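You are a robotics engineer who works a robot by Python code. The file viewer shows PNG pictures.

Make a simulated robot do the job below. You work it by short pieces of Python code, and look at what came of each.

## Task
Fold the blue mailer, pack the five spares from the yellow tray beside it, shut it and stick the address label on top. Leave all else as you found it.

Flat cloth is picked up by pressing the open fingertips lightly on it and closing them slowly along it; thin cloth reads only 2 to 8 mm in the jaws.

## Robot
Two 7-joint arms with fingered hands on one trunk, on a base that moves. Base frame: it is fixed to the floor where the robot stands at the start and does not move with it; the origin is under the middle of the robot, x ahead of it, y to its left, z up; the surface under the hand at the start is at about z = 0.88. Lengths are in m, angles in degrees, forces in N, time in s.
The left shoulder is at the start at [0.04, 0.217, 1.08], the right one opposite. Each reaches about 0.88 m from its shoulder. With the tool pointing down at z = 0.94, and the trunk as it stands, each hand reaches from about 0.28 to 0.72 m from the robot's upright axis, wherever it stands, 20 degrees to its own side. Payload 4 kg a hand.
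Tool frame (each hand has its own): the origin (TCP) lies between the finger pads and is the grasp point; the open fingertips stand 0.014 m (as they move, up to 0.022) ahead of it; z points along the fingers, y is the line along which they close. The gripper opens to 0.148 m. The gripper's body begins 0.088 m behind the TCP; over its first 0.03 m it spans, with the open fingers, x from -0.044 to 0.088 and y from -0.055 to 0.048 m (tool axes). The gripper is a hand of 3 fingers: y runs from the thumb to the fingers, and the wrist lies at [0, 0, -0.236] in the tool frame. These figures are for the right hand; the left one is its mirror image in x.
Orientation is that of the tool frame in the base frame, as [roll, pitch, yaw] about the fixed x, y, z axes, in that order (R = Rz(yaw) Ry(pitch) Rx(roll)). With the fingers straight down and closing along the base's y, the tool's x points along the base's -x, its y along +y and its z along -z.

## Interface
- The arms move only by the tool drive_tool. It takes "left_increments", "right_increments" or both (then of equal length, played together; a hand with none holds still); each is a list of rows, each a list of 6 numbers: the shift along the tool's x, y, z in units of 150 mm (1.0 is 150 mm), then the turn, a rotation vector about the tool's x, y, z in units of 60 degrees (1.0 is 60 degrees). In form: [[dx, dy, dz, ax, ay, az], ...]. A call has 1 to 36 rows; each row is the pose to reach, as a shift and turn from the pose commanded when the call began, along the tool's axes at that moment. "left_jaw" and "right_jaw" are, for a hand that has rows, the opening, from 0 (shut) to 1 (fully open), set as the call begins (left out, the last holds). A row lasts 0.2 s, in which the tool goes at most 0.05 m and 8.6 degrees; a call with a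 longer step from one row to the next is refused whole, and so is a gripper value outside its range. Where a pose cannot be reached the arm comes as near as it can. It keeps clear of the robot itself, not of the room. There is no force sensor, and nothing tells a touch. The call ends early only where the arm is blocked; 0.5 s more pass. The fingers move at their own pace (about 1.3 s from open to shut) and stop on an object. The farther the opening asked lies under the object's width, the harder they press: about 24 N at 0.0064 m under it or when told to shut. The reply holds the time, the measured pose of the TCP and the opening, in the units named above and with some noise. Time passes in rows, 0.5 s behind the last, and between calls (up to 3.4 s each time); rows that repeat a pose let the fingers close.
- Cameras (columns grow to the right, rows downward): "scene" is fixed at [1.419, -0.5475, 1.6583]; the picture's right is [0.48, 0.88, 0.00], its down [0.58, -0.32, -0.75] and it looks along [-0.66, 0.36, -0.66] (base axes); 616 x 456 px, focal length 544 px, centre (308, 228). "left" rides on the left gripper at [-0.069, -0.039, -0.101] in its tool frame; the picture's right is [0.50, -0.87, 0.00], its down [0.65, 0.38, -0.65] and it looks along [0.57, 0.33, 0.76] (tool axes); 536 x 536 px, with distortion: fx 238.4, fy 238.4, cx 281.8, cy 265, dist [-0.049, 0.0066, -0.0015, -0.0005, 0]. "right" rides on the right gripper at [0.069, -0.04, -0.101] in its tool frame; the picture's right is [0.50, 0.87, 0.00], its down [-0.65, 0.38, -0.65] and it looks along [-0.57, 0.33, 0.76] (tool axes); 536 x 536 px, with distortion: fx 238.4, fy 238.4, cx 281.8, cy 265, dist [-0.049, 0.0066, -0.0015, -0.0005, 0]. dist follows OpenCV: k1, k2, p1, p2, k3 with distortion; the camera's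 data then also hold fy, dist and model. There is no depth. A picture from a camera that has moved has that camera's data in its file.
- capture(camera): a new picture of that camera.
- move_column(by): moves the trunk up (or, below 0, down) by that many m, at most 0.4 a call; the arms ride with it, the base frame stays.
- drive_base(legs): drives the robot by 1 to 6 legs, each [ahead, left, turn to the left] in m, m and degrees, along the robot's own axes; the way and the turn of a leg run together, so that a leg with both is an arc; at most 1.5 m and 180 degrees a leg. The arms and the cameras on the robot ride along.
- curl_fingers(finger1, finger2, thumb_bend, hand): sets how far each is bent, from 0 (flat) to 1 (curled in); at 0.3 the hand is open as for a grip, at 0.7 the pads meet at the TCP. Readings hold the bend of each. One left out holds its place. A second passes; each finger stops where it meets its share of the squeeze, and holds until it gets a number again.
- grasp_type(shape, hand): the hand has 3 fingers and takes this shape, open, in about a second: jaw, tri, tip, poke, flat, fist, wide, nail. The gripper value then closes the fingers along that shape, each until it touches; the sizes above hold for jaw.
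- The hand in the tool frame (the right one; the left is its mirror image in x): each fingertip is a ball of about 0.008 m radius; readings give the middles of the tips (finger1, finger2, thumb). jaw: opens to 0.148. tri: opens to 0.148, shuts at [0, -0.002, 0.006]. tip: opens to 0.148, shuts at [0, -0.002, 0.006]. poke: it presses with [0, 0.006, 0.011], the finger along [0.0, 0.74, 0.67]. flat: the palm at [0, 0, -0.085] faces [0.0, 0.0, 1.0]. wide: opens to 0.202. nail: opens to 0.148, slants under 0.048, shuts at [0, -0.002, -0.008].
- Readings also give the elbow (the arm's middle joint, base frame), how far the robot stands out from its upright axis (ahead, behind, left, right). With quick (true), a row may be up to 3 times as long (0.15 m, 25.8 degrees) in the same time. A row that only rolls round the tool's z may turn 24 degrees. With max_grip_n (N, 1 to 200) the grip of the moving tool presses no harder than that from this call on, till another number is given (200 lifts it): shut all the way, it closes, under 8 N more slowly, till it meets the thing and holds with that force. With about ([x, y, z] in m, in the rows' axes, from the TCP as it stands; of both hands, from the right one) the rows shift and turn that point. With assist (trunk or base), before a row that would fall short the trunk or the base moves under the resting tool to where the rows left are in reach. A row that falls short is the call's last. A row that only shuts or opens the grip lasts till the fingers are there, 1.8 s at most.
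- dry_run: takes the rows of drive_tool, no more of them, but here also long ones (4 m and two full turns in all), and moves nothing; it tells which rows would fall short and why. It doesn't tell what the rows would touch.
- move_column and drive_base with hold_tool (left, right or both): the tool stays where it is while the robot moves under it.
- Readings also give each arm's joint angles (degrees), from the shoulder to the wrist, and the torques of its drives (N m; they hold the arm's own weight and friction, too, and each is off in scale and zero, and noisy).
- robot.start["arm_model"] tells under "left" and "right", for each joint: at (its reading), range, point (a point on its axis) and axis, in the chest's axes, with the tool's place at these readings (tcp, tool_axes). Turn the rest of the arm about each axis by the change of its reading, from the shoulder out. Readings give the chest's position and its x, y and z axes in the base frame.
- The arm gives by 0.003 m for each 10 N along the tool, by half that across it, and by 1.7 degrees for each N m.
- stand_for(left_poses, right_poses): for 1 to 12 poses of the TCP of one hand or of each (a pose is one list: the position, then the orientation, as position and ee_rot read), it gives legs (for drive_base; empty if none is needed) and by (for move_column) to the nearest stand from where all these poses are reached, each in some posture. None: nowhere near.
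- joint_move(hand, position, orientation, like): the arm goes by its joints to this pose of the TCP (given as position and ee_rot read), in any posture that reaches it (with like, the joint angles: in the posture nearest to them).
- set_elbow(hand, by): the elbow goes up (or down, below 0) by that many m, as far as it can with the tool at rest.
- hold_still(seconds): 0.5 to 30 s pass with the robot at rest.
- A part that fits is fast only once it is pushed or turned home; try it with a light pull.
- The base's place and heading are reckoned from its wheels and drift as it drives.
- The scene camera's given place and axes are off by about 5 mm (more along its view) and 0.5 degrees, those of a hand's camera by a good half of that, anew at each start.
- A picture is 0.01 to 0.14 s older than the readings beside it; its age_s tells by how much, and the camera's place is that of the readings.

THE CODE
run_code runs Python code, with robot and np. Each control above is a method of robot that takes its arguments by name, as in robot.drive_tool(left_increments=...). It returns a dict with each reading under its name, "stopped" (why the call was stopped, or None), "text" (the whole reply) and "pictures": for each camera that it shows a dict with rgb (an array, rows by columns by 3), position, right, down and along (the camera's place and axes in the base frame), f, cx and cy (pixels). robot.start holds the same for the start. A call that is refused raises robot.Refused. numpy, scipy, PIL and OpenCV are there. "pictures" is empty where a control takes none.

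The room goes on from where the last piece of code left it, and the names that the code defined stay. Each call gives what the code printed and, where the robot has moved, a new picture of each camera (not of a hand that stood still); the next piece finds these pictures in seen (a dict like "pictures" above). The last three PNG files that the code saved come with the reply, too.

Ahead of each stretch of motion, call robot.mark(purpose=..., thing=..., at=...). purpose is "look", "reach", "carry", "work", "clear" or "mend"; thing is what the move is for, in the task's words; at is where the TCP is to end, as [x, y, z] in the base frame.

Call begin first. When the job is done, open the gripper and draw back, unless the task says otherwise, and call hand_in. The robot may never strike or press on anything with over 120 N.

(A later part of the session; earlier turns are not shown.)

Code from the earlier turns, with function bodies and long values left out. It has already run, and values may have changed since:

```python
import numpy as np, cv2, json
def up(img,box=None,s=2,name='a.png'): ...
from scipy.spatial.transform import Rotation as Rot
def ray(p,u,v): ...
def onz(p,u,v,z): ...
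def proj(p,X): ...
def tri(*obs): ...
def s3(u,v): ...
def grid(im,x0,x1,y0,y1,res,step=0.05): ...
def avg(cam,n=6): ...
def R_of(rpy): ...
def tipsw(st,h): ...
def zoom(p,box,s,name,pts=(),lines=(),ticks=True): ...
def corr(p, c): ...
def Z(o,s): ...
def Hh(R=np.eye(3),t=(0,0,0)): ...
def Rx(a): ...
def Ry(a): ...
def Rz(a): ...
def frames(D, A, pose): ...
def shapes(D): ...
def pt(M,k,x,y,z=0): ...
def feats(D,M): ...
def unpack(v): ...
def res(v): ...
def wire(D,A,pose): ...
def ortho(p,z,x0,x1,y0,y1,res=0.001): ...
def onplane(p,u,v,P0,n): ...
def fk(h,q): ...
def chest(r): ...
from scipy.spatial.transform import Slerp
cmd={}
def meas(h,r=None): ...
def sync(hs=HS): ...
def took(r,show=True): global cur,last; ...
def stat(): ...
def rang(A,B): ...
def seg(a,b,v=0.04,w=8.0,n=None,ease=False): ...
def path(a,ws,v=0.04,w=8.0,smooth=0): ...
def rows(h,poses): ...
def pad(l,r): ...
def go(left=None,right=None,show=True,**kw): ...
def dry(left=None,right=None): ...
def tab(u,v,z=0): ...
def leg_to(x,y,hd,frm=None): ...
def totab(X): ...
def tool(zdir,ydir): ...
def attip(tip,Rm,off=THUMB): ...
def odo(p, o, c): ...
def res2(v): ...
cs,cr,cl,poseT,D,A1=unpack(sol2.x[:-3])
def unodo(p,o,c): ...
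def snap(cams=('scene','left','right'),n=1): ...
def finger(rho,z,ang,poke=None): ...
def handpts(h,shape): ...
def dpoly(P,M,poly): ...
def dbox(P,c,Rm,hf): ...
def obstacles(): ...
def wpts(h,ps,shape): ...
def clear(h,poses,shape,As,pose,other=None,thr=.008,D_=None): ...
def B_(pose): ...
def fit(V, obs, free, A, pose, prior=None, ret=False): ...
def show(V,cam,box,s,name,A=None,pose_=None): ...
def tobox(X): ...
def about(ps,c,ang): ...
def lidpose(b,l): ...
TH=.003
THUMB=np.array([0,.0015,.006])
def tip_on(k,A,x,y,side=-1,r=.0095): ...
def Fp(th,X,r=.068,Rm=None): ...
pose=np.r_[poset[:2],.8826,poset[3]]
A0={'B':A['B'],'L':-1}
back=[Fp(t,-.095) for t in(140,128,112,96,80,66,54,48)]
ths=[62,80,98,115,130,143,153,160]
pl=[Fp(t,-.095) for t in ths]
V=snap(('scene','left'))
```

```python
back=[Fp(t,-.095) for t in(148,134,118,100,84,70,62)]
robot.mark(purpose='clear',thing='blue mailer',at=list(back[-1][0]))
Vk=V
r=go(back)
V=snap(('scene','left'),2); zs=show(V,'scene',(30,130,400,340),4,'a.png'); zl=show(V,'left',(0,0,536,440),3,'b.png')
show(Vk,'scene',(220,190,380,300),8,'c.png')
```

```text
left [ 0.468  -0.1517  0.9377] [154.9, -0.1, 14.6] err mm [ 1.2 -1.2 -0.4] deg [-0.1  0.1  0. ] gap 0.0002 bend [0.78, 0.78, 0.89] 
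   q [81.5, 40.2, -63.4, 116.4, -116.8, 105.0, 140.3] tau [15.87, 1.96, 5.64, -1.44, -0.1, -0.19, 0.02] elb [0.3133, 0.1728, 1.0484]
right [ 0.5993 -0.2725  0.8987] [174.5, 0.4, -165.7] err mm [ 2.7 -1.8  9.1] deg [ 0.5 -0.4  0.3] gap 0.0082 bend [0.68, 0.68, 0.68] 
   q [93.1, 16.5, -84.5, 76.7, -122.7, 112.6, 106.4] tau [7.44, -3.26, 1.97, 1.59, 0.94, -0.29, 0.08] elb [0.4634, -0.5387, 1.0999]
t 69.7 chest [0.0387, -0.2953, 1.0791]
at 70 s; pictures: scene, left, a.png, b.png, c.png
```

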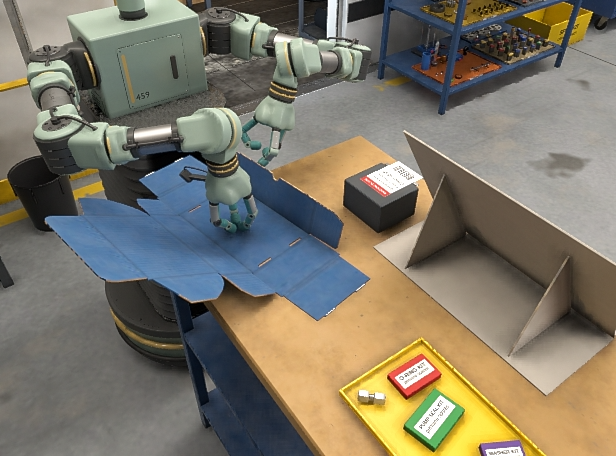

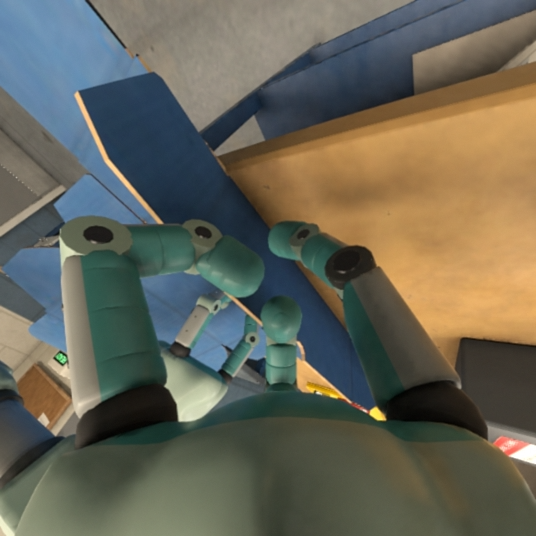

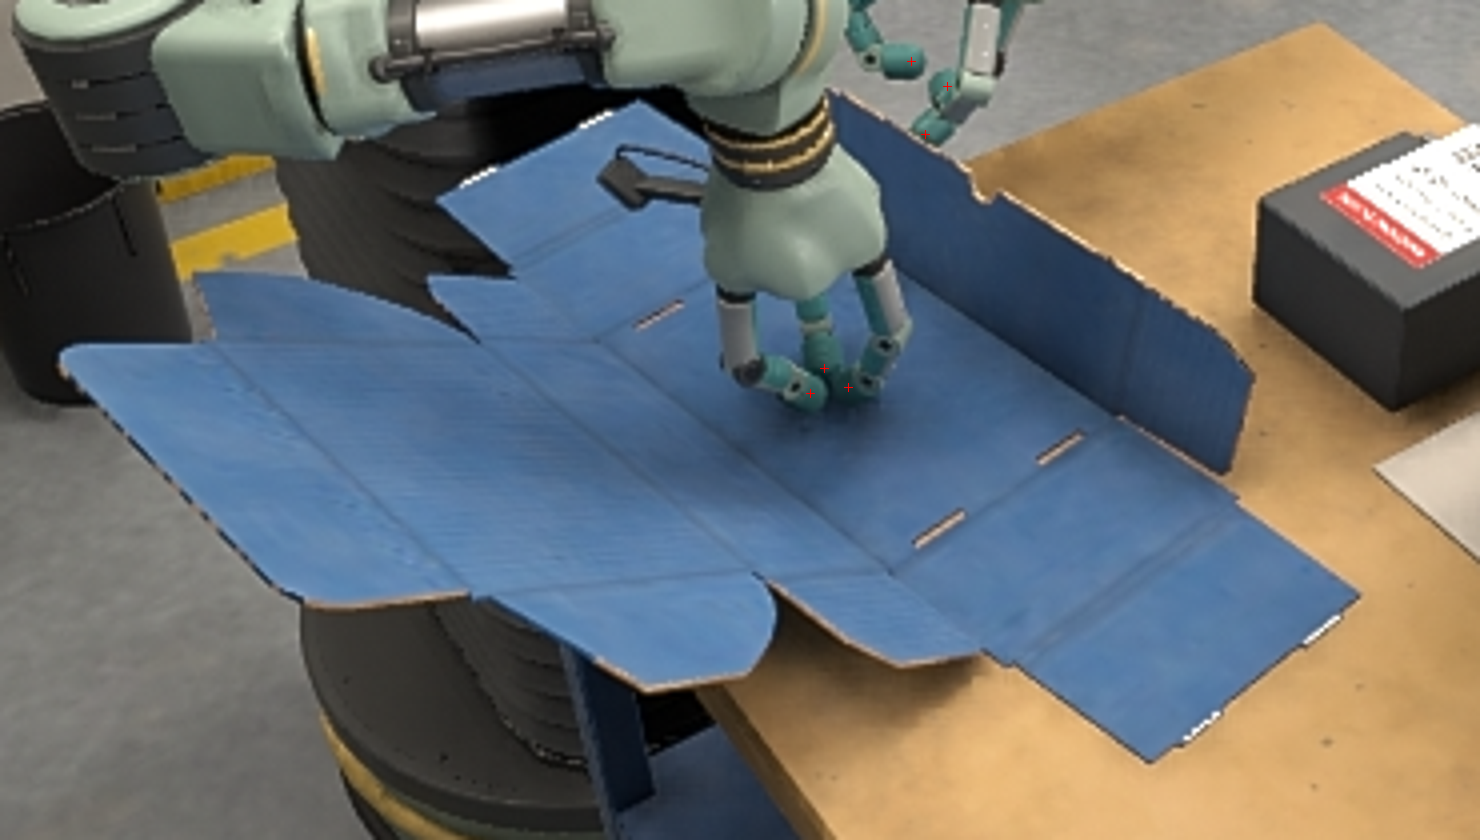

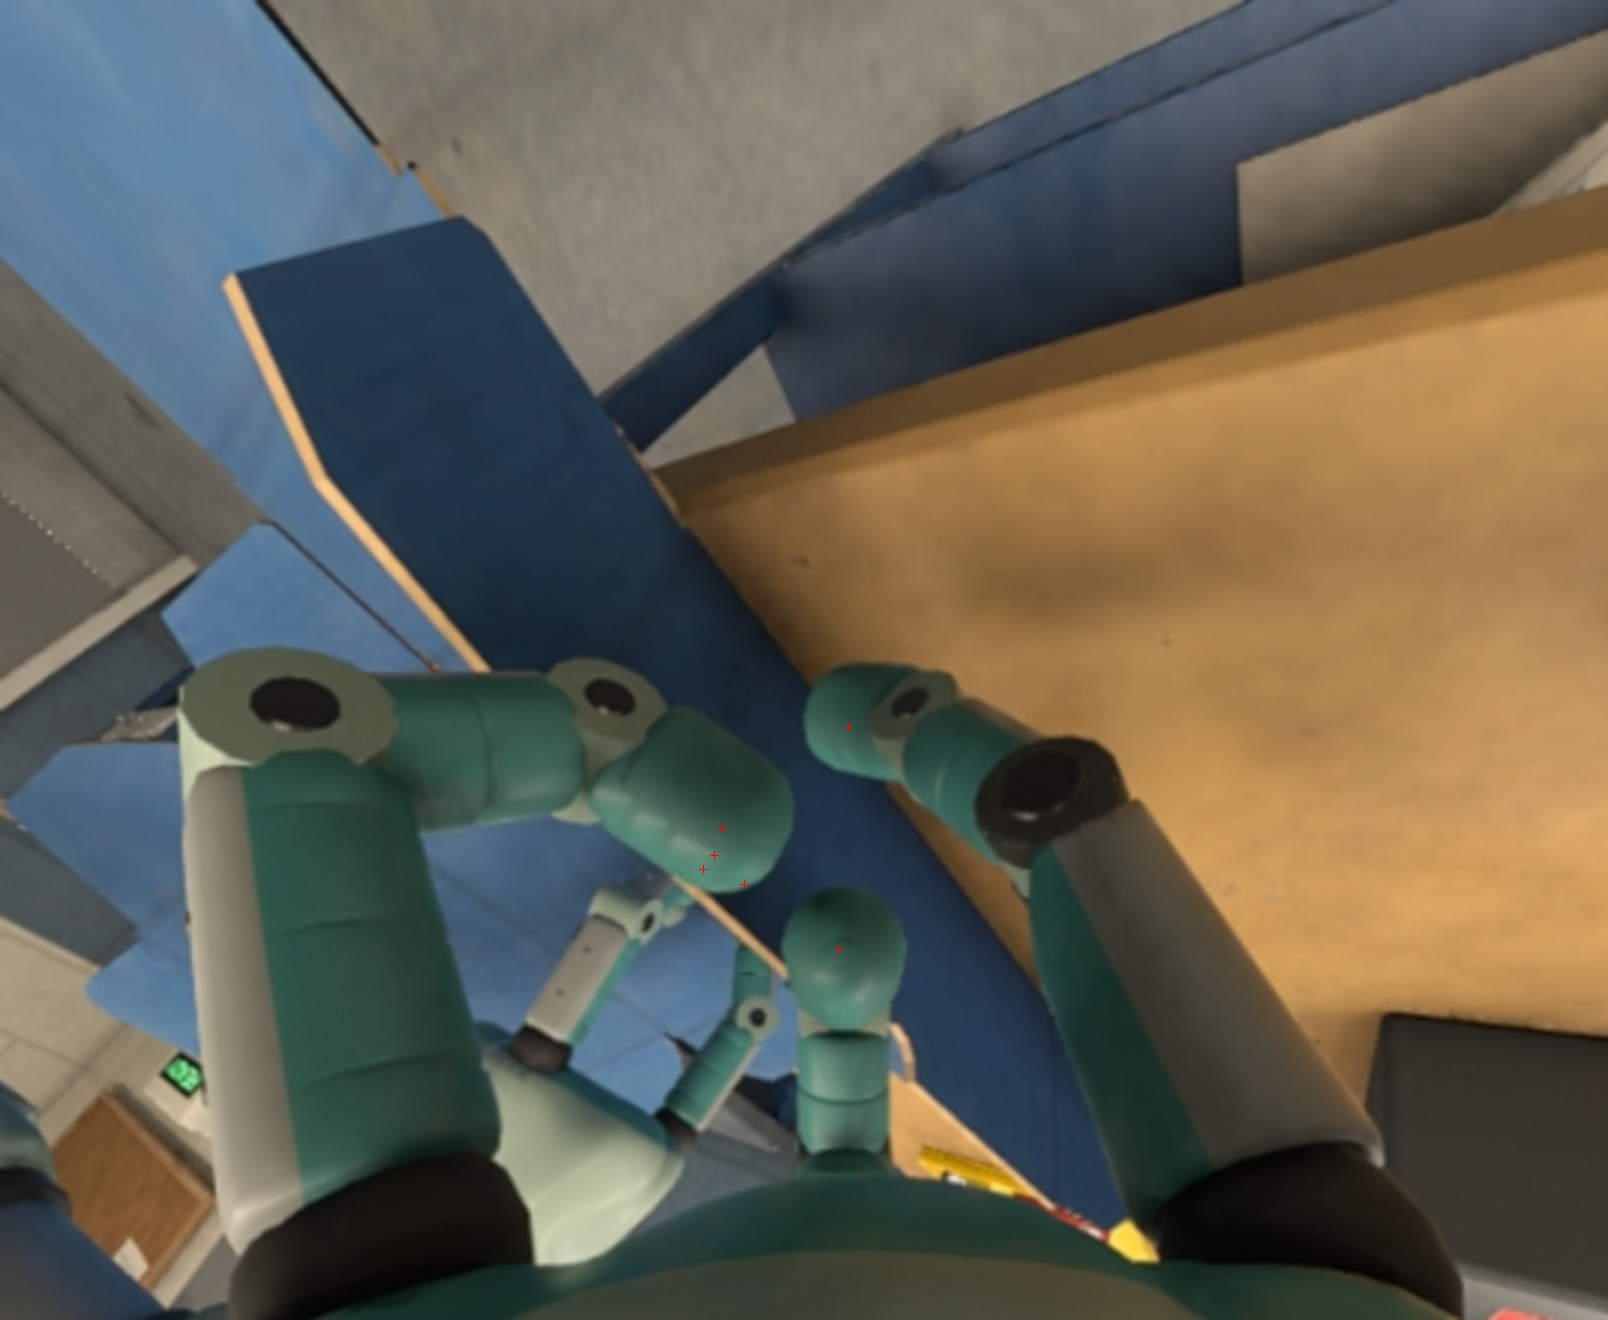

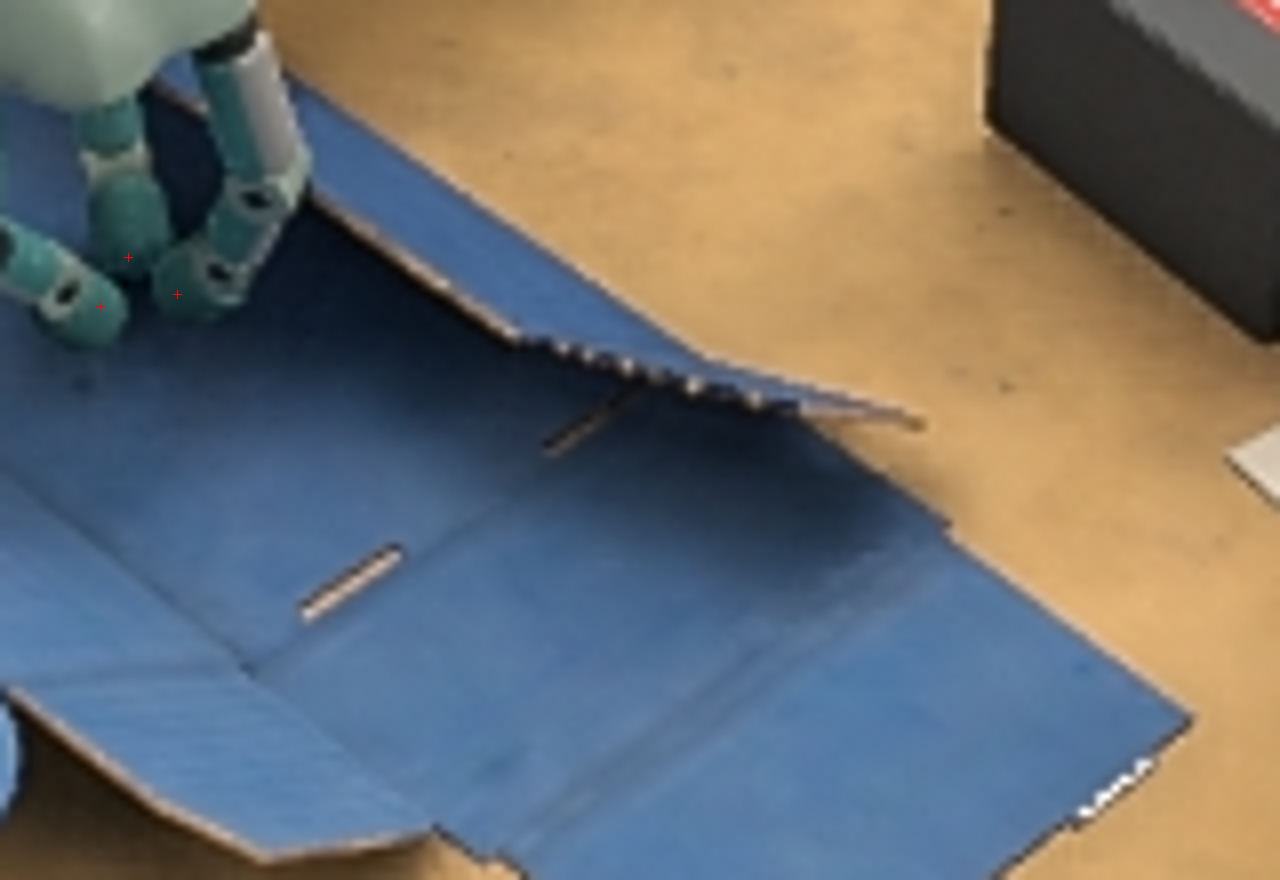

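```python
A,pose=fit(V,{'scene':{'iN3':zs(438,201),'iN2':zs(638,100),'iF2':zs(1150,762),'iF3':zs(1361,597),'slFR':zs(940,529),'slFL':zs(1061,449),'slNR':zs(659,315),'FF2':zs(1253,377),'F2':zs(1142,286),'BF2':zs(900,663),'dF4':zs(646,687),'dN4':zs(197,274),'BN2':zs(428,279),'L3':zs(472,596),'oF3':zs(1240,497)},
 'left':{'FN2':zl(224,284),'FN3':zl(312,483),'oN2':zl(408,170),'BN2':zl(160,613)}},['x','y','yaw','B','L','F','FN','FF'],{'B':34,'F':75},pose)
bx,Rb=B_(pose)
zk=Z((220,190),8)
fit(Vk,{'scene':{'F2':zk(512,345),'FF2':zk(795,414)},'left':{'FN2':Z((0,0),2)(216,135)}},['F','FN','FF'],{**A,'F':145},pose)
show(V,'scene',(30,130,400,340),4,'a.png',A,pose)
```

```text
fit {'x': (0.5915, 0.0004), 'y': (-0.2542, 0.0006), 'yaw': (16.7, 0.1), 'B': (34.0, 1.1), 'L': (-2.4, 1.8), 'F': (78.0, 1.5), 'FN': (-4.8, 1.8), 'FF': (-6.2, 2.3)} rms 0.51 table [0.1389 0.1613 0.8826]
fit {'F': (147.6, 1.9), 'FN': (-23.7, 2.5), 'FF': (-17.4, 2.0)} rms 0.82 table [0.1389 0.1613 0.8826]
at 70 s; pictures: a.png
```

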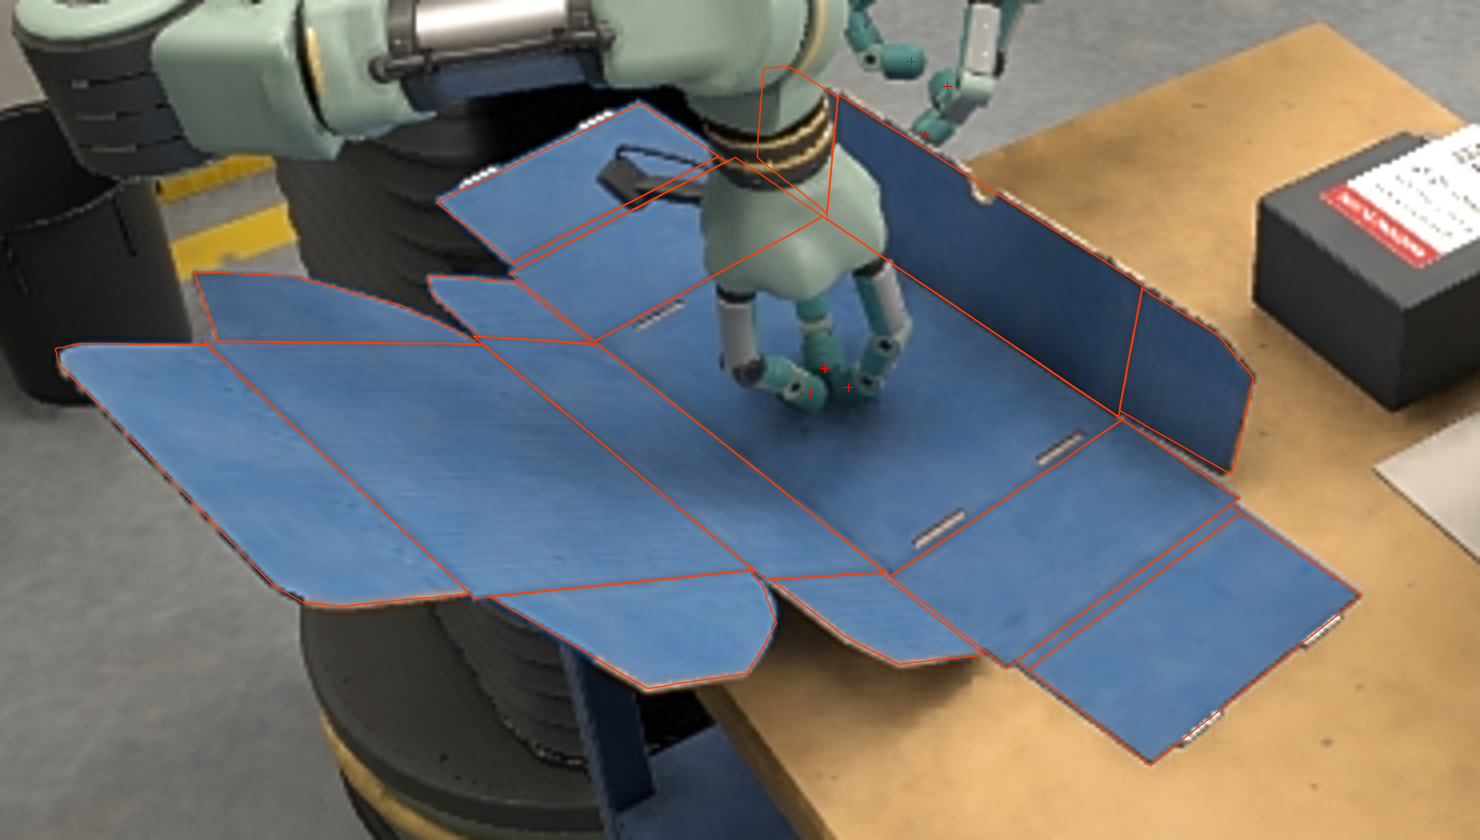

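```python
def touch(h,shape,Rm,k,A,x,y,parts=('thumb','fingers'),side=-1,ref=None,gap=0.):
    M=frames(D,A,pose)[k]; ref=ref if ref is not None else (THUMB if shape=='poke' else np.array([0,0,.006]))
    p=(M@[x,y,0,1])[:3]-Rm@ref; n=M[:3,2]; W=wpts(h,(p,Rm),shape)
    P=np.concatenate([W[q][0] for q in parts]);rr=np.concatenate([W[q][1] for q in parts]); z=(P-M[:3,3])@n
    return (p-n*((z+rr).max()+TH+gap),Rm) if side<0 else (p+n*(gap-(z-rr).min()),Rm)
A={'B':33.5,'L':-2,'F':78,'FN':-5,'FF':-6}
RS=Rb@Rx(-45)@tool((0,0,-1),(0,-1,0))
stop=attip(bx(-.075,.098,.014),RS)
pl=path(cmd['left'],[attip(bx(-.08,.12,.03),RS),stop+(.012,)])
clear('left',pl,'poke',A,pose)
RB0=Rb@tool((.45,.9,0),(0,0,1))
def RBp(b): return Rb@Rx(-np.interp(b,[35,60,100,150],[0,8,40,62]))@Rb.T@RB0
def Bp(b,gap=0.): return touch('right',.05,RBp(b),'B',{'B':b},-.075,np.interp(b,[35,100,150],[.074,.066,.066]),gap=gap)
p0,R0c=cmd['right']; sl=Slerp([0,1],Rot.from_matrix([R0c,RB0]))
b0=Bp(34,.004)
pr=path(cmd['right'],[(bx(-.01,-.025,.06),R0c),(bx(-.16,-.08,.16),sl(.25).as_matrix()),(bx(-.255,-.17,.11),sl(.7).as_matrix()),(bx(-.235,-.20,.035),RB0),(b0[0]+Rb@[-.05,-.025,-.005],RB0),b0+(.02,)],smooth=1)
print(tobox(b0[0]));clear('right',pr,.05,A,pose); print(len(pr)); dry(pl,pr)
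bs=[38,46,56,67,78,90,102,114,126,136,143,148]
pr2=[Bp(b) for b in bs]
clear('right',pr2,.05,[{**A,'B':b,'L':0} for b in bs],pose); clear('left',[stop]*len(bs),'poke',[{**A,'B':b,'L':3} for b in bs],pose,('right',pr2,.05),thr=.015); dry(right=pr+pr2)
```

```text
left ('thumb', 'F') min 1.9 mm at 5 rows 5 - 5
   left ('thumb', 'table') min 4.8 mm at 5 rows 5 - 5
   left ('fingers', 'F') min 5.2 mm at 5 rows 5 - 5
   left ('fingers', 'FN') min 5.0 mm at 5 rows 5 - 5
[ 0.0723 -0.1601  0.0216]
   right ('thumb', 'table') min -9.5 mm at 25 rows 22 - 25
   right ('fingers', 'B') min 3.4 mm at 25 rows 25 - 25
   right ('fingers', 'L') min 3.4 mm at 25 rows 25 - 25
26
dry: every row is in reach
left fingertips at the last pose, as now bent (base frame): [[0.469, -0.166, 0.925], [0.5, -0.157, 0.926], [0.491, -0.18, 0.892]]
right fingertips at the last pose, as now bent (base frame): [[0.698, -0.381, 0.909], [0.717, -0.384, 0.909], [0.707, -0.383, 0.892]]
   right ('thumb', 'table') min -7.7 mm at 0 rows 0 - 2
   right ('fingers', 'B') min -0.0 mm at 10 rows 0 - 11
   right ('fingers', 'L') min 1.0 mm at 0 rows 0 - 11
   right ('thumb', 'B') min 5.5 mm at 11 rows 9 - 11
   left ('thumb', 'base') min 13.0 mm at 0 rows 0 - 11
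   left ('thumb', 'F') min 1.9 mm at 0 rows 0 - 11
   left ('thumb', 'table') min 4.8 mm at 0 rows 0 - 11
   left ('fingers', 'F') min 5.2 mm at 0 rows 0 - 11
   left ('fingers', 'FN') min 5.0 mm at 0 rows 0 - 11
   left ('body', 'T') min 0.5 mm at 11 rows 11 - 11
dry: every row is in reach
right fingertips at the last pose, as now bent (base frame): [[0.662, -0.261, 0.93], [0.68, -0.26, 0.938], [0.675, -0.276, 0.927]]
at 70 s; pictures: scene
```

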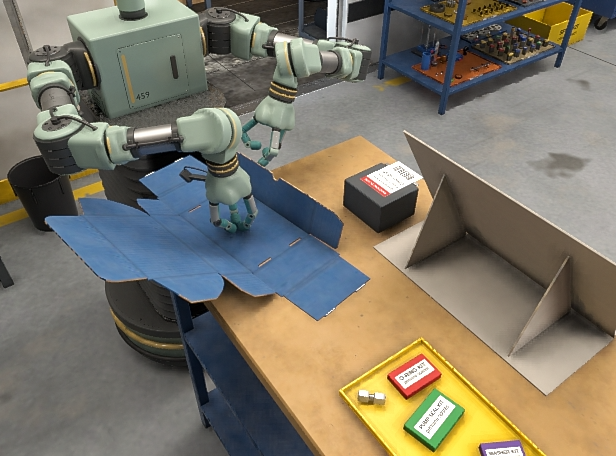

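```python
RS=Rb@Rx(-53)@tool((0,0,-1),(0,-1,0))
stop=attip(bx(-.08,.098,.018),RS)
pl=path(cmd['left'],[attip(bx(-.085,.12,.035),RS),stop+(.012,)])
clear('left',pl,'poke',A,pose)
def Bp(b,gap=0.): return touch('right',.05,RBp(b),'B',{'B':b},.08,np.interp(b,[35,58,100,150],[.098,.07,.063,.063]),gap=gap)
b0=Bp(32,.004)
pr=path(cmd['right'],[(bx(-.01,-.025,.06),R0c),(bx(-.16,-.08,.16),sl(.25).as_matrix()),(bx(-.255,-.17,.11),sl(.7).as_matrix()),(bx(-.235,-.21,.04),RB0),(b0[0]+Rb@[-.05,-.025,-.003],RB0),b0+(.02,)],smooth=1)
print(tobox(b0[0]));clear('right',pr,.05,A,pose,thr=.015); print(len(pr))
pr2=[Bp(b) for b in bs]
clear('right',pr2,.05,[{**A,'B':b,'L':0} for b in bs],pose); clear('left',[stop]*len(bs),'poke',[{**A,'B':b,'L':3} for b in bs],pose,('right',pr2,.05),thr=.015); dry(pl,pr+pr2)
print([tobox(p[0]) for p in pr2])
```

```text
left ('thumb', 'F') min 1.1 mm at 6 rows 5 - 6
   left ('thumb', 'table') min 6.4 mm at 6 rows 6 - 6
[-0.0827 -0.1811  0.0317]
   right ('fingers', 'L') min 5.9 mm at 21 rows 20 - 21
   right ('fingers', 'dN') min 5.8 mm at 21 rows 20 - 21
   right ('fingers', 'B') min 11.9 mm at 21 rows 21 - 21
22
   right ('fingers', 'B') min -0.0 mm at 10 rows 0 - 11
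   right ('fingers', 'L') min 0.0 mm at 0 rows 0 - 11
   right ('fingers', 'dN') min 1.6 mm at 0 rows 0 - 5
   right ('thumb', 'B') min 5.5 mm at 11 rows 9 - 11
   left ('thumb', 'F') min 1.1 mm at 0 rows 0 - 11
   left ('thumb', 'table') min 6.4 mm at 0 rows 0 - 11
   left ('fingers', 'F') min 8.3 mm at 0 rows 0 - 11
   left ('fingers', 'FN') min 9.6 mm at 0 rows 0 - 11
   left ('body', 'T') min 14.1 mm at 11 rows 11 - 11
dry: every row is in reach
left fingertips at the last pose, as now bent (base frame): [[0.463, -0.164, 0.926], [0.494, -0.155, 0.927], [0.486, -0.182, 0.895]]
right fingertips at the last pose, as now bent (base frame): [[0.514, -0.308, 0.929], [0.533, -0.307, 0.937], [0.527, -0.322, 0.925]]
[array([-0.0827, -0.172 ,  0.0425]), array([-0.0827, -0.1584,  0.0474]), array([-0.0827, -0.1422,  0.0496]), array([-0.0827, -0.1301,  0.0566]), array([-0.0827, -0.118 ,  0.0632]), array([-0.0827, -0.104 ,  0.0675]), array([-0.0827, -0.0898,  0.0691]), array([-0.0827, -0.0754,  0.0691]), array([-0.0827, -0.0612,  0.066 ]), array([-0.0827, -0.0502,  0.0611]), array([-0.0827, -0.0431,  0.0566]), array([-0.0827, -0.0384,  0.0528])]
at 70 s; pictures: scene
```

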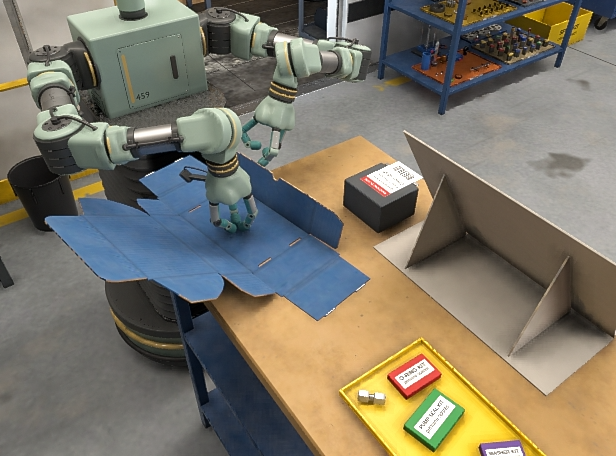

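```python
def com(A):
    M=frames(D,A,pose);t=0;c=0
    for k,s in shapes(D).items():
        s=np.array(s);x,y=s.T;x2,y2=np.roll(x,-1),np.roll(y,-1);cr_=x*y2-x2*y;a=cr_.sum()/2
        c=c+abs(a)*pt(M,k,((x+x2)*cr_).sum()/6/a,((y+y2)*cr_).sum()/6/a);t+=abs(a)
    return t,tobox(c/t)
print(com(A),com({**A,'B':70}))
```

```text
(np.float64(0.21800857587722552), array([-0.    , -0.0763,  0.0391])) (np.float64(0.21800857587722552), array([-0.    , -0.0458,  0.064 ]))
at 70 s; pictures: none, as the robot has not moved
```

```python
cmd['right']=(cmd['right'][0]+[.001,-.001,0],cmd['right'][1])
robot.mark(purpose='reach',thing='blue mailer',at=list(pr[-1][0]))
r=go(pl,pr)
V=snap(); zs=show(V,'scene',(30,100,400,340),4,'a.png',A,pose)
```

```text
left [ 0.4868 -0.1791  0.8996] [127.3, 0.1, 16.9] err mm [ 1.9 -1.4  0.7] deg [ 0.3  0.1 -0.2] gap 0.0002 bend [0.78, 0.78, 0.89] 
   q [54.6, 44.5, -47.4, 118.2, -110.3, 76.0, 139.4] tau [14.63, 6.66, 6.03, 0.84, 0.19, -0.38, 0.01] elb [0.2555, 0.1929, 0.9369]
right [ 0.5647 -0.453   0.9145] [90.1, -0.2, 170.2] err mm [ 0.3 -1.5  0.2] deg [0.1 0.  0.2] gap 0.0075 bend [0.68, 0.68, 0.68] 
   q [47.0, 65.7, -60.8, 95.0, -23.8, 55.5, 62.8] tau [9.24, 9.82, 7.79, 1.94, 0.61, 0.5, 0.01] elb [0.2716, -0.8089, 0.9728]
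t 75.5 chest [0.0396, -0.2966, 1.0791]
at 75 s; pictures: scene, right, left, a.png
```

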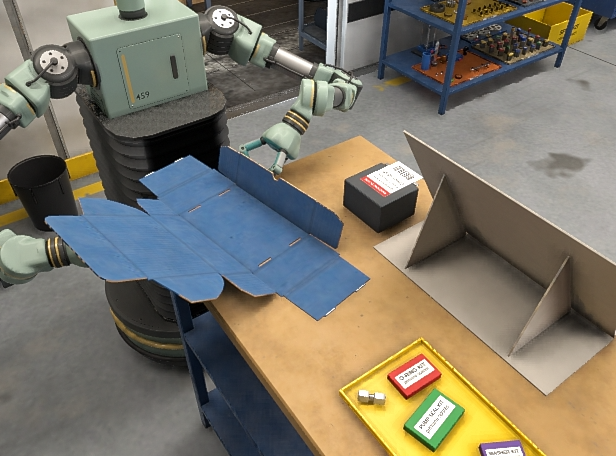

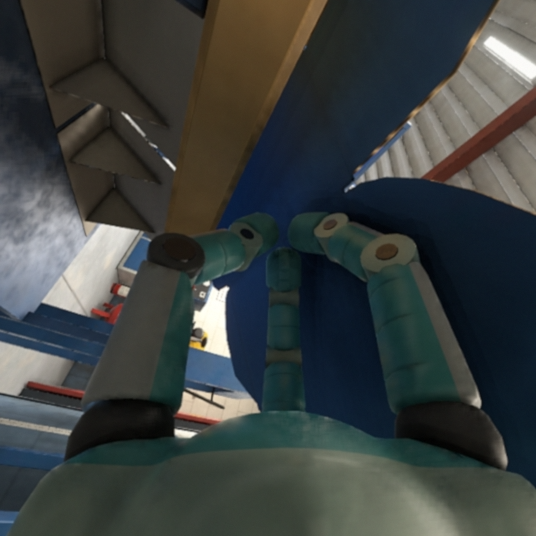

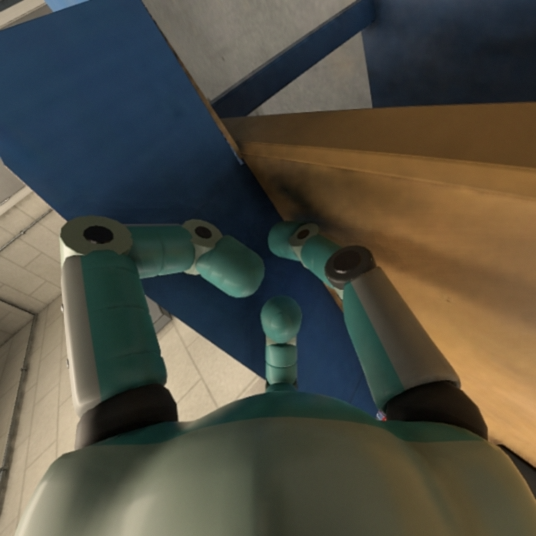

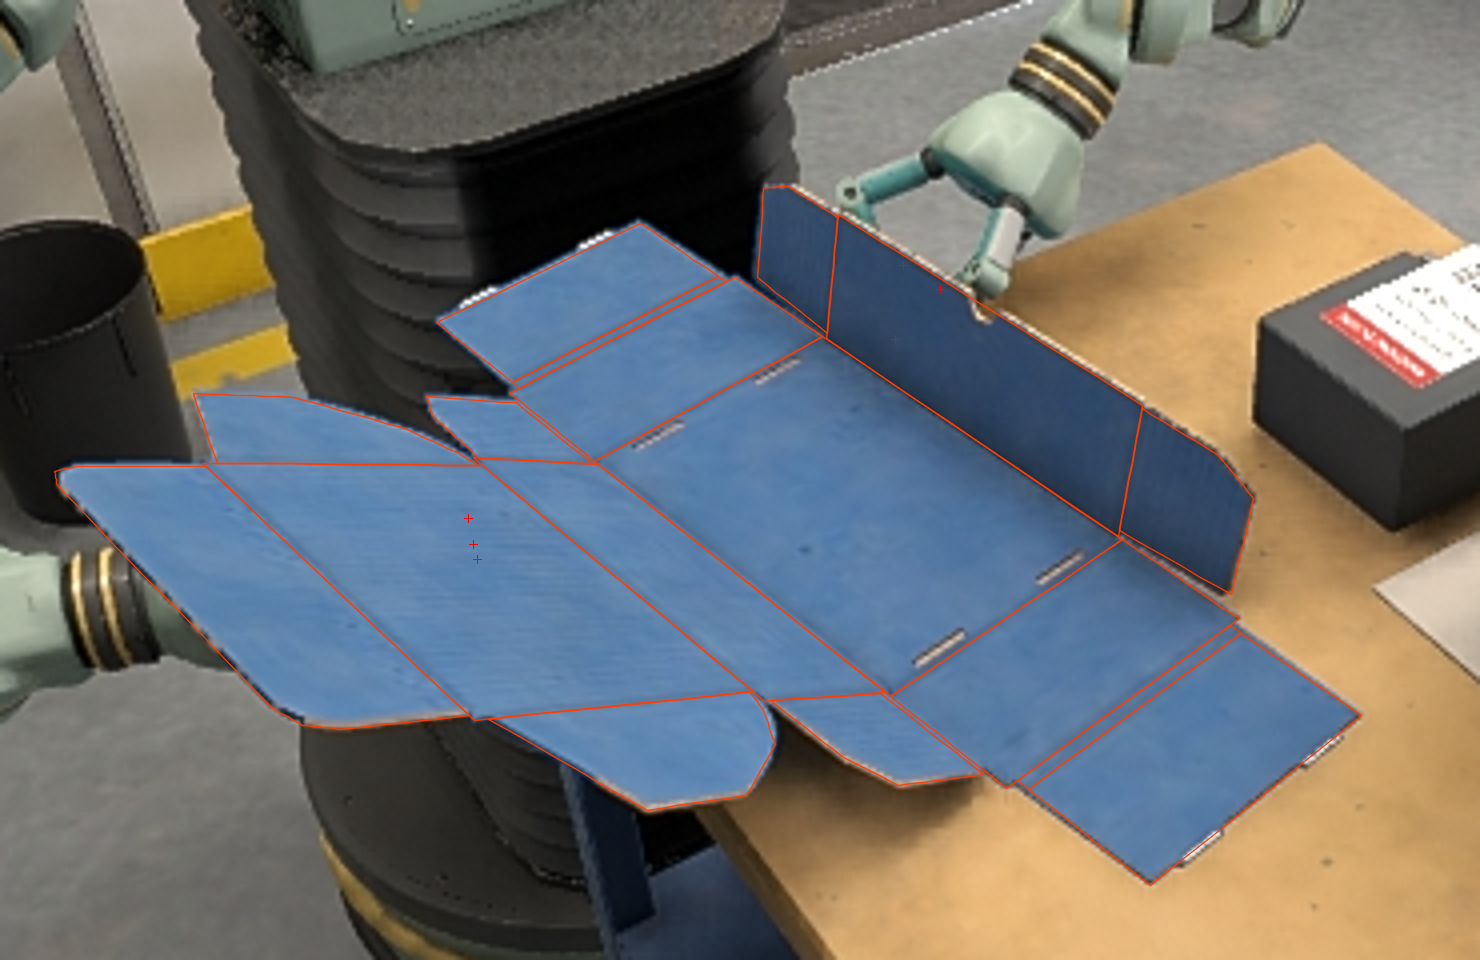

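```python
sync()
robot.mark(purpose='work',thing='blue mailer',at=list(pr2[-1][0]))
r=go(right=path(cmd['right'],pr2[:8]))
V=snap(('scene',)); zs=show(V,'scene',(100,40,400,340),4,'a.png',{**A,'B':114,'L':0},pose)
```

```text
left [ 0.4866 -0.1768  0.9007] [127.3, 0.1, 16.9] err mm [-0.2  2.3  1.1] deg [0. 0. 0.] gap 0.0002 bend [0.78, 0.78, 0.9] 
   q [54.1, 44.6, -47.6, 118.2, -110.5, 75.7, 139.1] tau [14.5, 5.31, 5.27, 1.85, 0.37, -0.75, 0.07] elb [0.2544, 0.1888, 0.9411]
right [ 0.5353 -0.3493  0.9509] [132.8, 18.8, 177.3] err mm [ 1.3  0.9 -0.8] deg [-0.1 -0.2  0.2] gap 0.0075 bend [0.68, 0.68, 0.68] 
   q [102.0, 57.9, -101.3, 122.5, -96.2, 41.4, 144.5] tau [10.55, -2.53, 7.25, 1.04, 0.28, -0.81, 0.04] elb [0.3485, -0.7744, 1.125]
t 78.1 chest [0.0391, -0.2957, 1.0833]
at 78 s; pictures: scene, right, a.png
```

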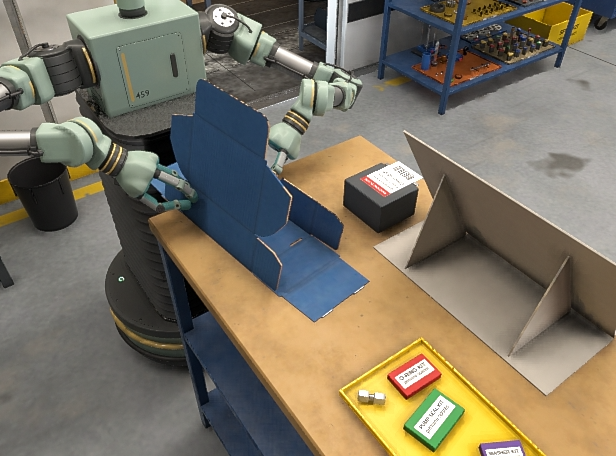

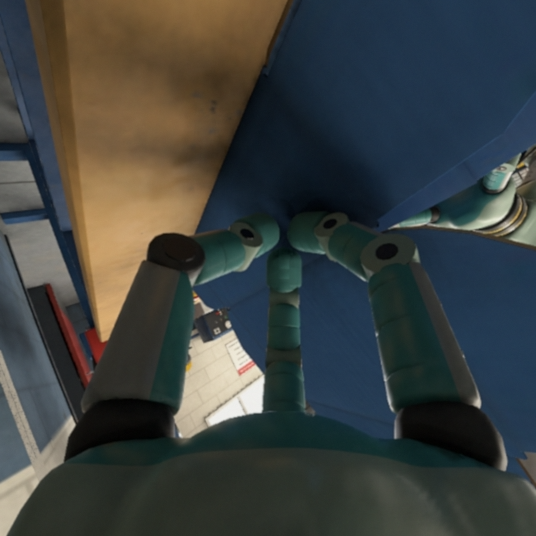

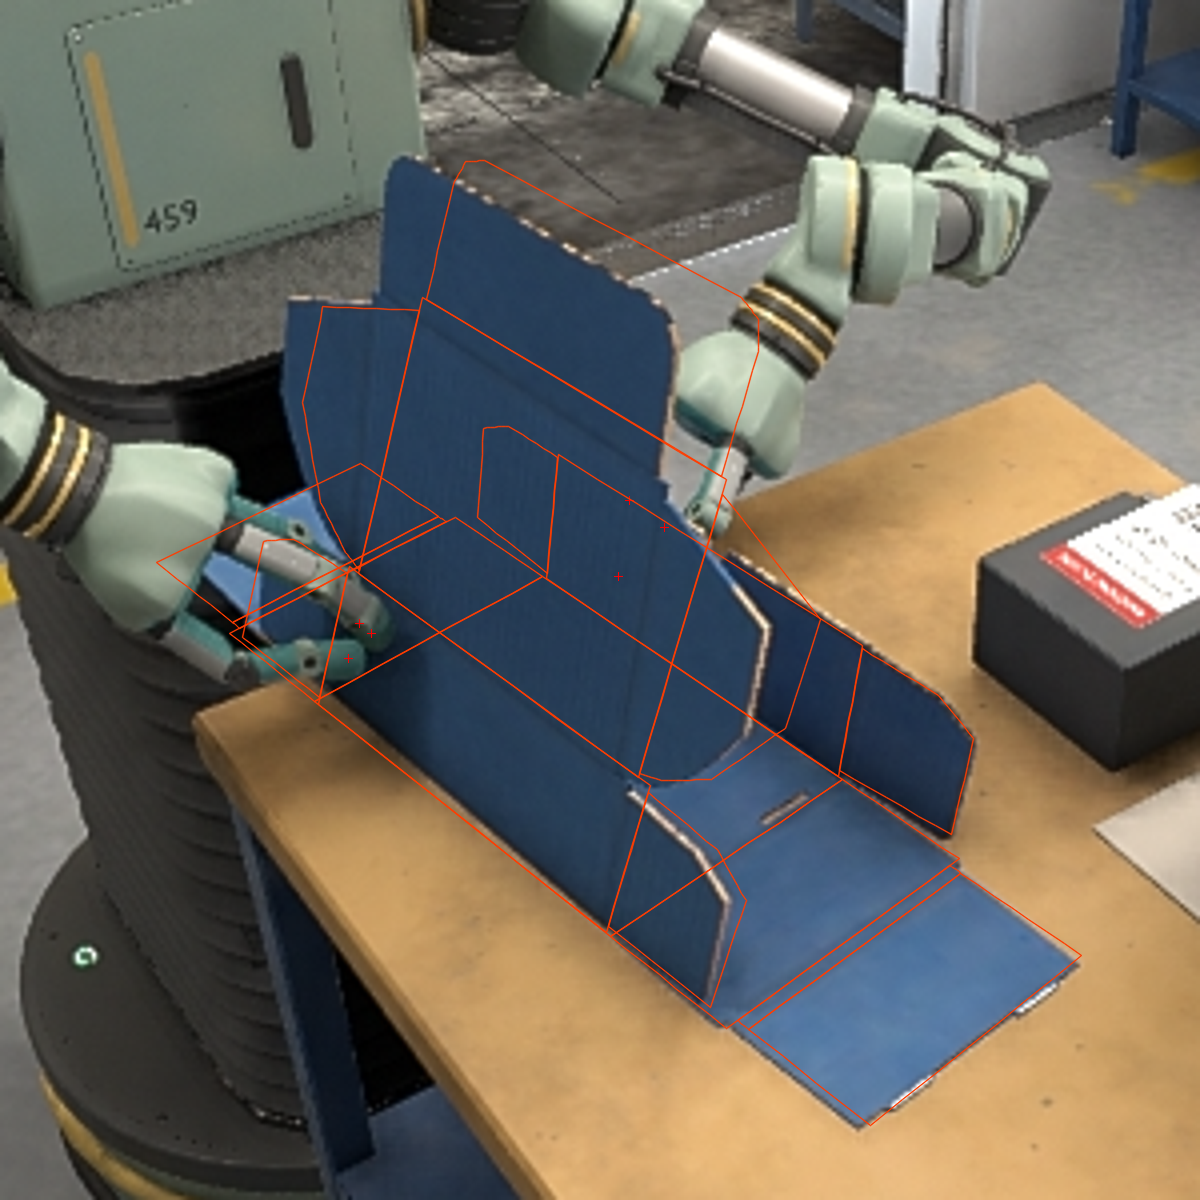

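```python
bs2=[120,128,136,143,148]
pr3=[(Bp(b)[0]+Rb@[0,o,0],Bp(b)[1]) for b,o in zip(bs2,[.003,.006,.009,.011,.012])]
r=go(right=pr3)
V=snap(('scene','left')); zs=show(V,'scene',(100,40,400,340),4,'a.png',{**A,'B':145,'L':0},pose);zl=show(V,'left',(0,0,536,440),2,'b.png',{**A,'B':145,'L':0},pose)
```

```text
left [ 0.4853 -0.1769  0.8994] [127.4, 0.1, 17.0] err mm [-1.5  2.2 -0.2] deg [ 0.1  0.1 -0.1] gap 0.0002 bend [0.78, 0.78, 0.89] 
   q [54.7, 44.7, -47.4, 118.3, -110.2, 76.2, 139.3] tau [14.88, 2.66, 5.71, 1.72, 0.53, -0.95, 0.05] elb [0.2535, 0.1906, 0.9384]
right [ 0.5201 -0.3037  0.9387] [148.4, 23.3, -177.4] err mm [ 0.2 -0.5  3.3] deg [ 0.3 -0.5  0.3] gap 0.0074 bend [0.72, 0.68, 0.68] 
   q [110.7, 43.5, -107.4, 126.3, -116.7, 53.6, 164.2] tau [9.35, -3.62, 6.48, 0.99, 0.21, -1.81, -0.01] elb [0.3965, -0.7055, 1.1735]
t 79.8 chest [0.0396, -0.296, 1.0784]
at 80 s; pictures: scene, right, a.png, b.png
```

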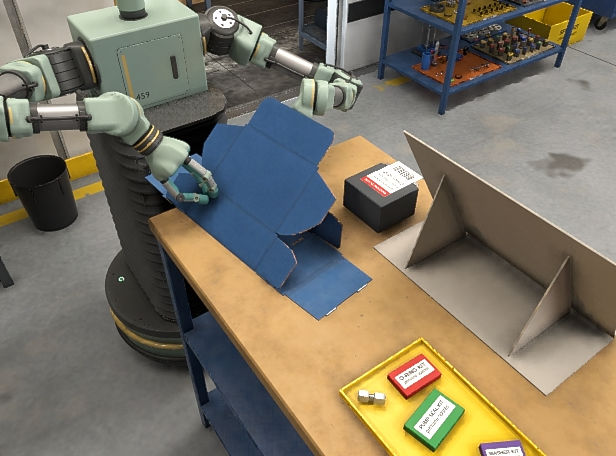

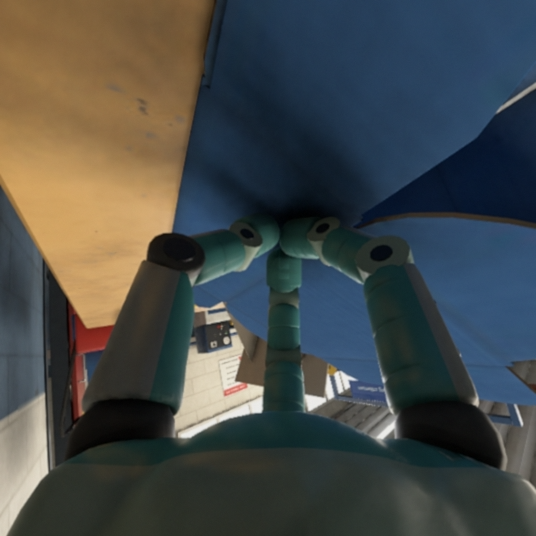

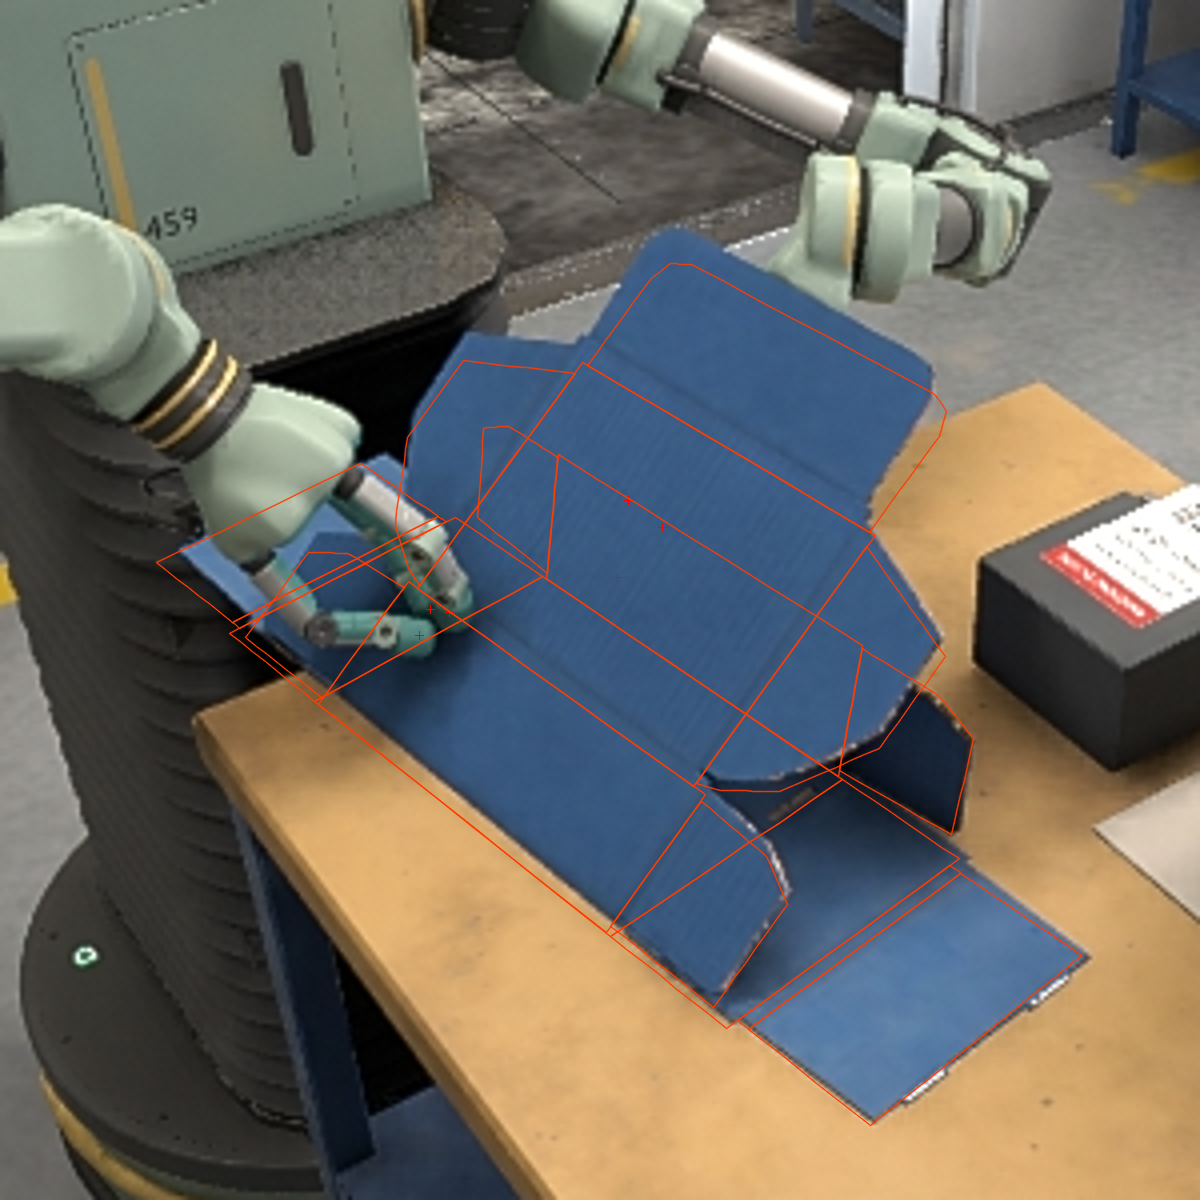

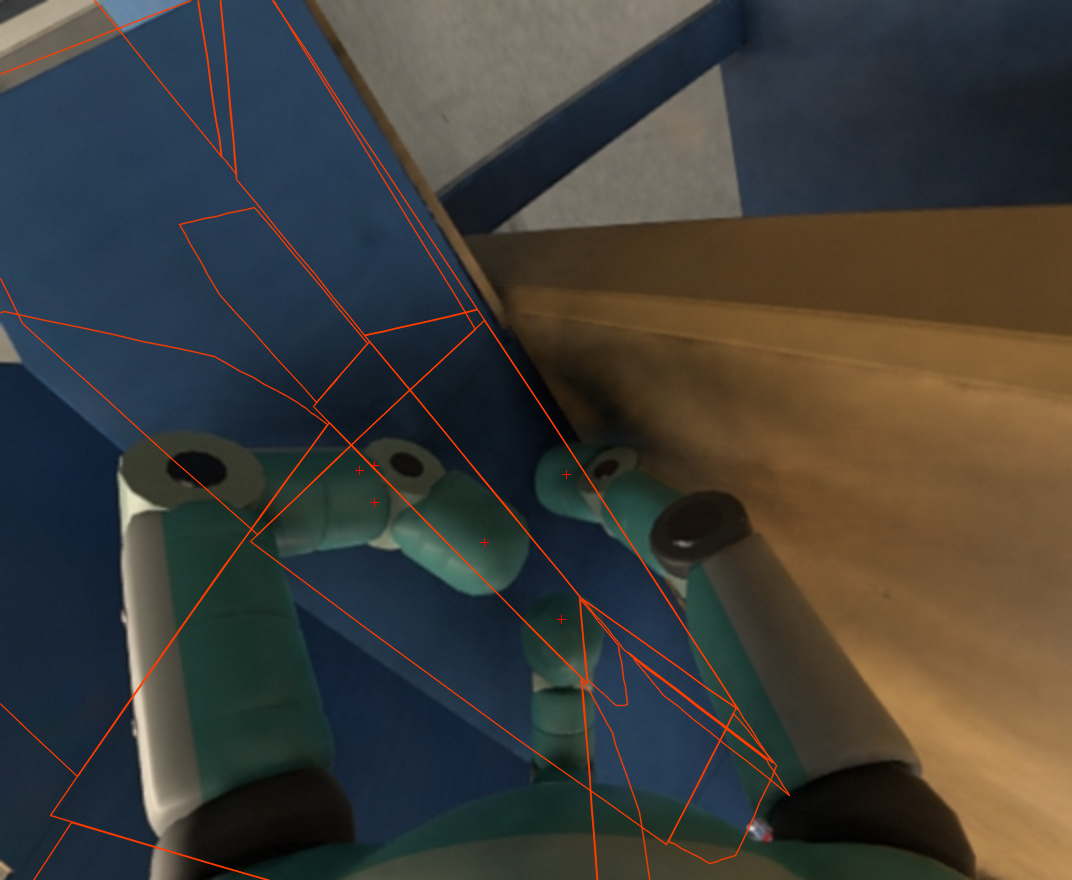

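```python
p,Rm=cmd['right']
r=go(right=[(p+Rb@[0,.002,-.005],Rm),(p+Rb@[0,.004,-.010],Rm)])
Vk=snap(('scene',)); show(Vk,'scene',(100,40,400,340),3,'b.png',{**A,'B':145,'L':0},pose+[0,.006,0,-1])
bk=[140,128,114,100,86,74,63,56]
robot.mark(purpose='clear',thing='blue mailer',at=list(Bp(56)[0]))
r=go(right=path(cmd['right'],[(Bp(b)[0]+Rb@[0,.008,0],Bp(b)[1]) for b in bk]))
V=snap(); zs=show(V,'scene',(30,60,400,340),4,'a.png',{**A,'B':70,'L':0},pose+[0,.006,0,-1])
```

```text
left [ 0.4851 -0.1768  0.8995] [127.4, -0.1, 17.0] err mm [-1.7  2.3 -0.1] deg [0.1 0.2 0.1] gap 0.0002 bend [0.78, 0.78, 0.88] 
   q [54.7, 44.7, -47.4, 118.1, -110.2, 76.3, 139.2] tau [15.42, 2.72, 5.46, 1.77, 0.46, -1.14, 0.13] elb [0.2535, 0.1906, 0.9384]
right [ 0.5183 -0.3021  0.931 ] [148.0, 23.7, -177.2] err mm [-0.4 -2.7  5.6] deg [-0.2 -0.7 -0.1] gap 0.0077 bend [0.7, 0.68, 0.68] 
   q [109.5, 43.4, -107.2, 126.9, -118.9, 53.2, 165.5] tau [6.62, -5.7, 2.84, 1.59, 0.8, -0.54, -0.08] elb [0.3988, -0.7018, 1.1668]
t 83.0 chest [0.0372, -0.296, 1.0786]
left [ 0.4854 -0.1791  0.9008] [127.1, -0.1, 17.0] err mm [-1.4  0.   1.2] deg [-0.2  0.2  0.1] gap 0.0002 bend [0.78, 0.78, 0.88] 
   q [54.3, 44.6, -47.3, 118.4, -110.2, 75.7, 139.2] tau [13.73, 6.02, 5.9, 0.53, 0.14, -0.49, 0.09] elb [0.2525, 0.1915, 0.9373]
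right [ 0.5498 -0.4061  0.9297] [95.9, 3.2, 170.0] err mm [-1.1  0.4 -2.5] deg [-0.1 -0.3 -0.2] gap 0.0074 bend [0.68, 0.68, 0.68] 
   q [54.8, 66.1, -66.4, 105.8, -29.3, 40.9, 75.9] tau [9.3, 7.34, 8.28, 1.48, 0.61, 0.29, 0.08] elb [0.2868, -0.8098, 0.9881]
t 86.0 chest [0.0385, -0.2979, 1.078]
at 86 s; pictures: scene, right, b.png, a.png
```

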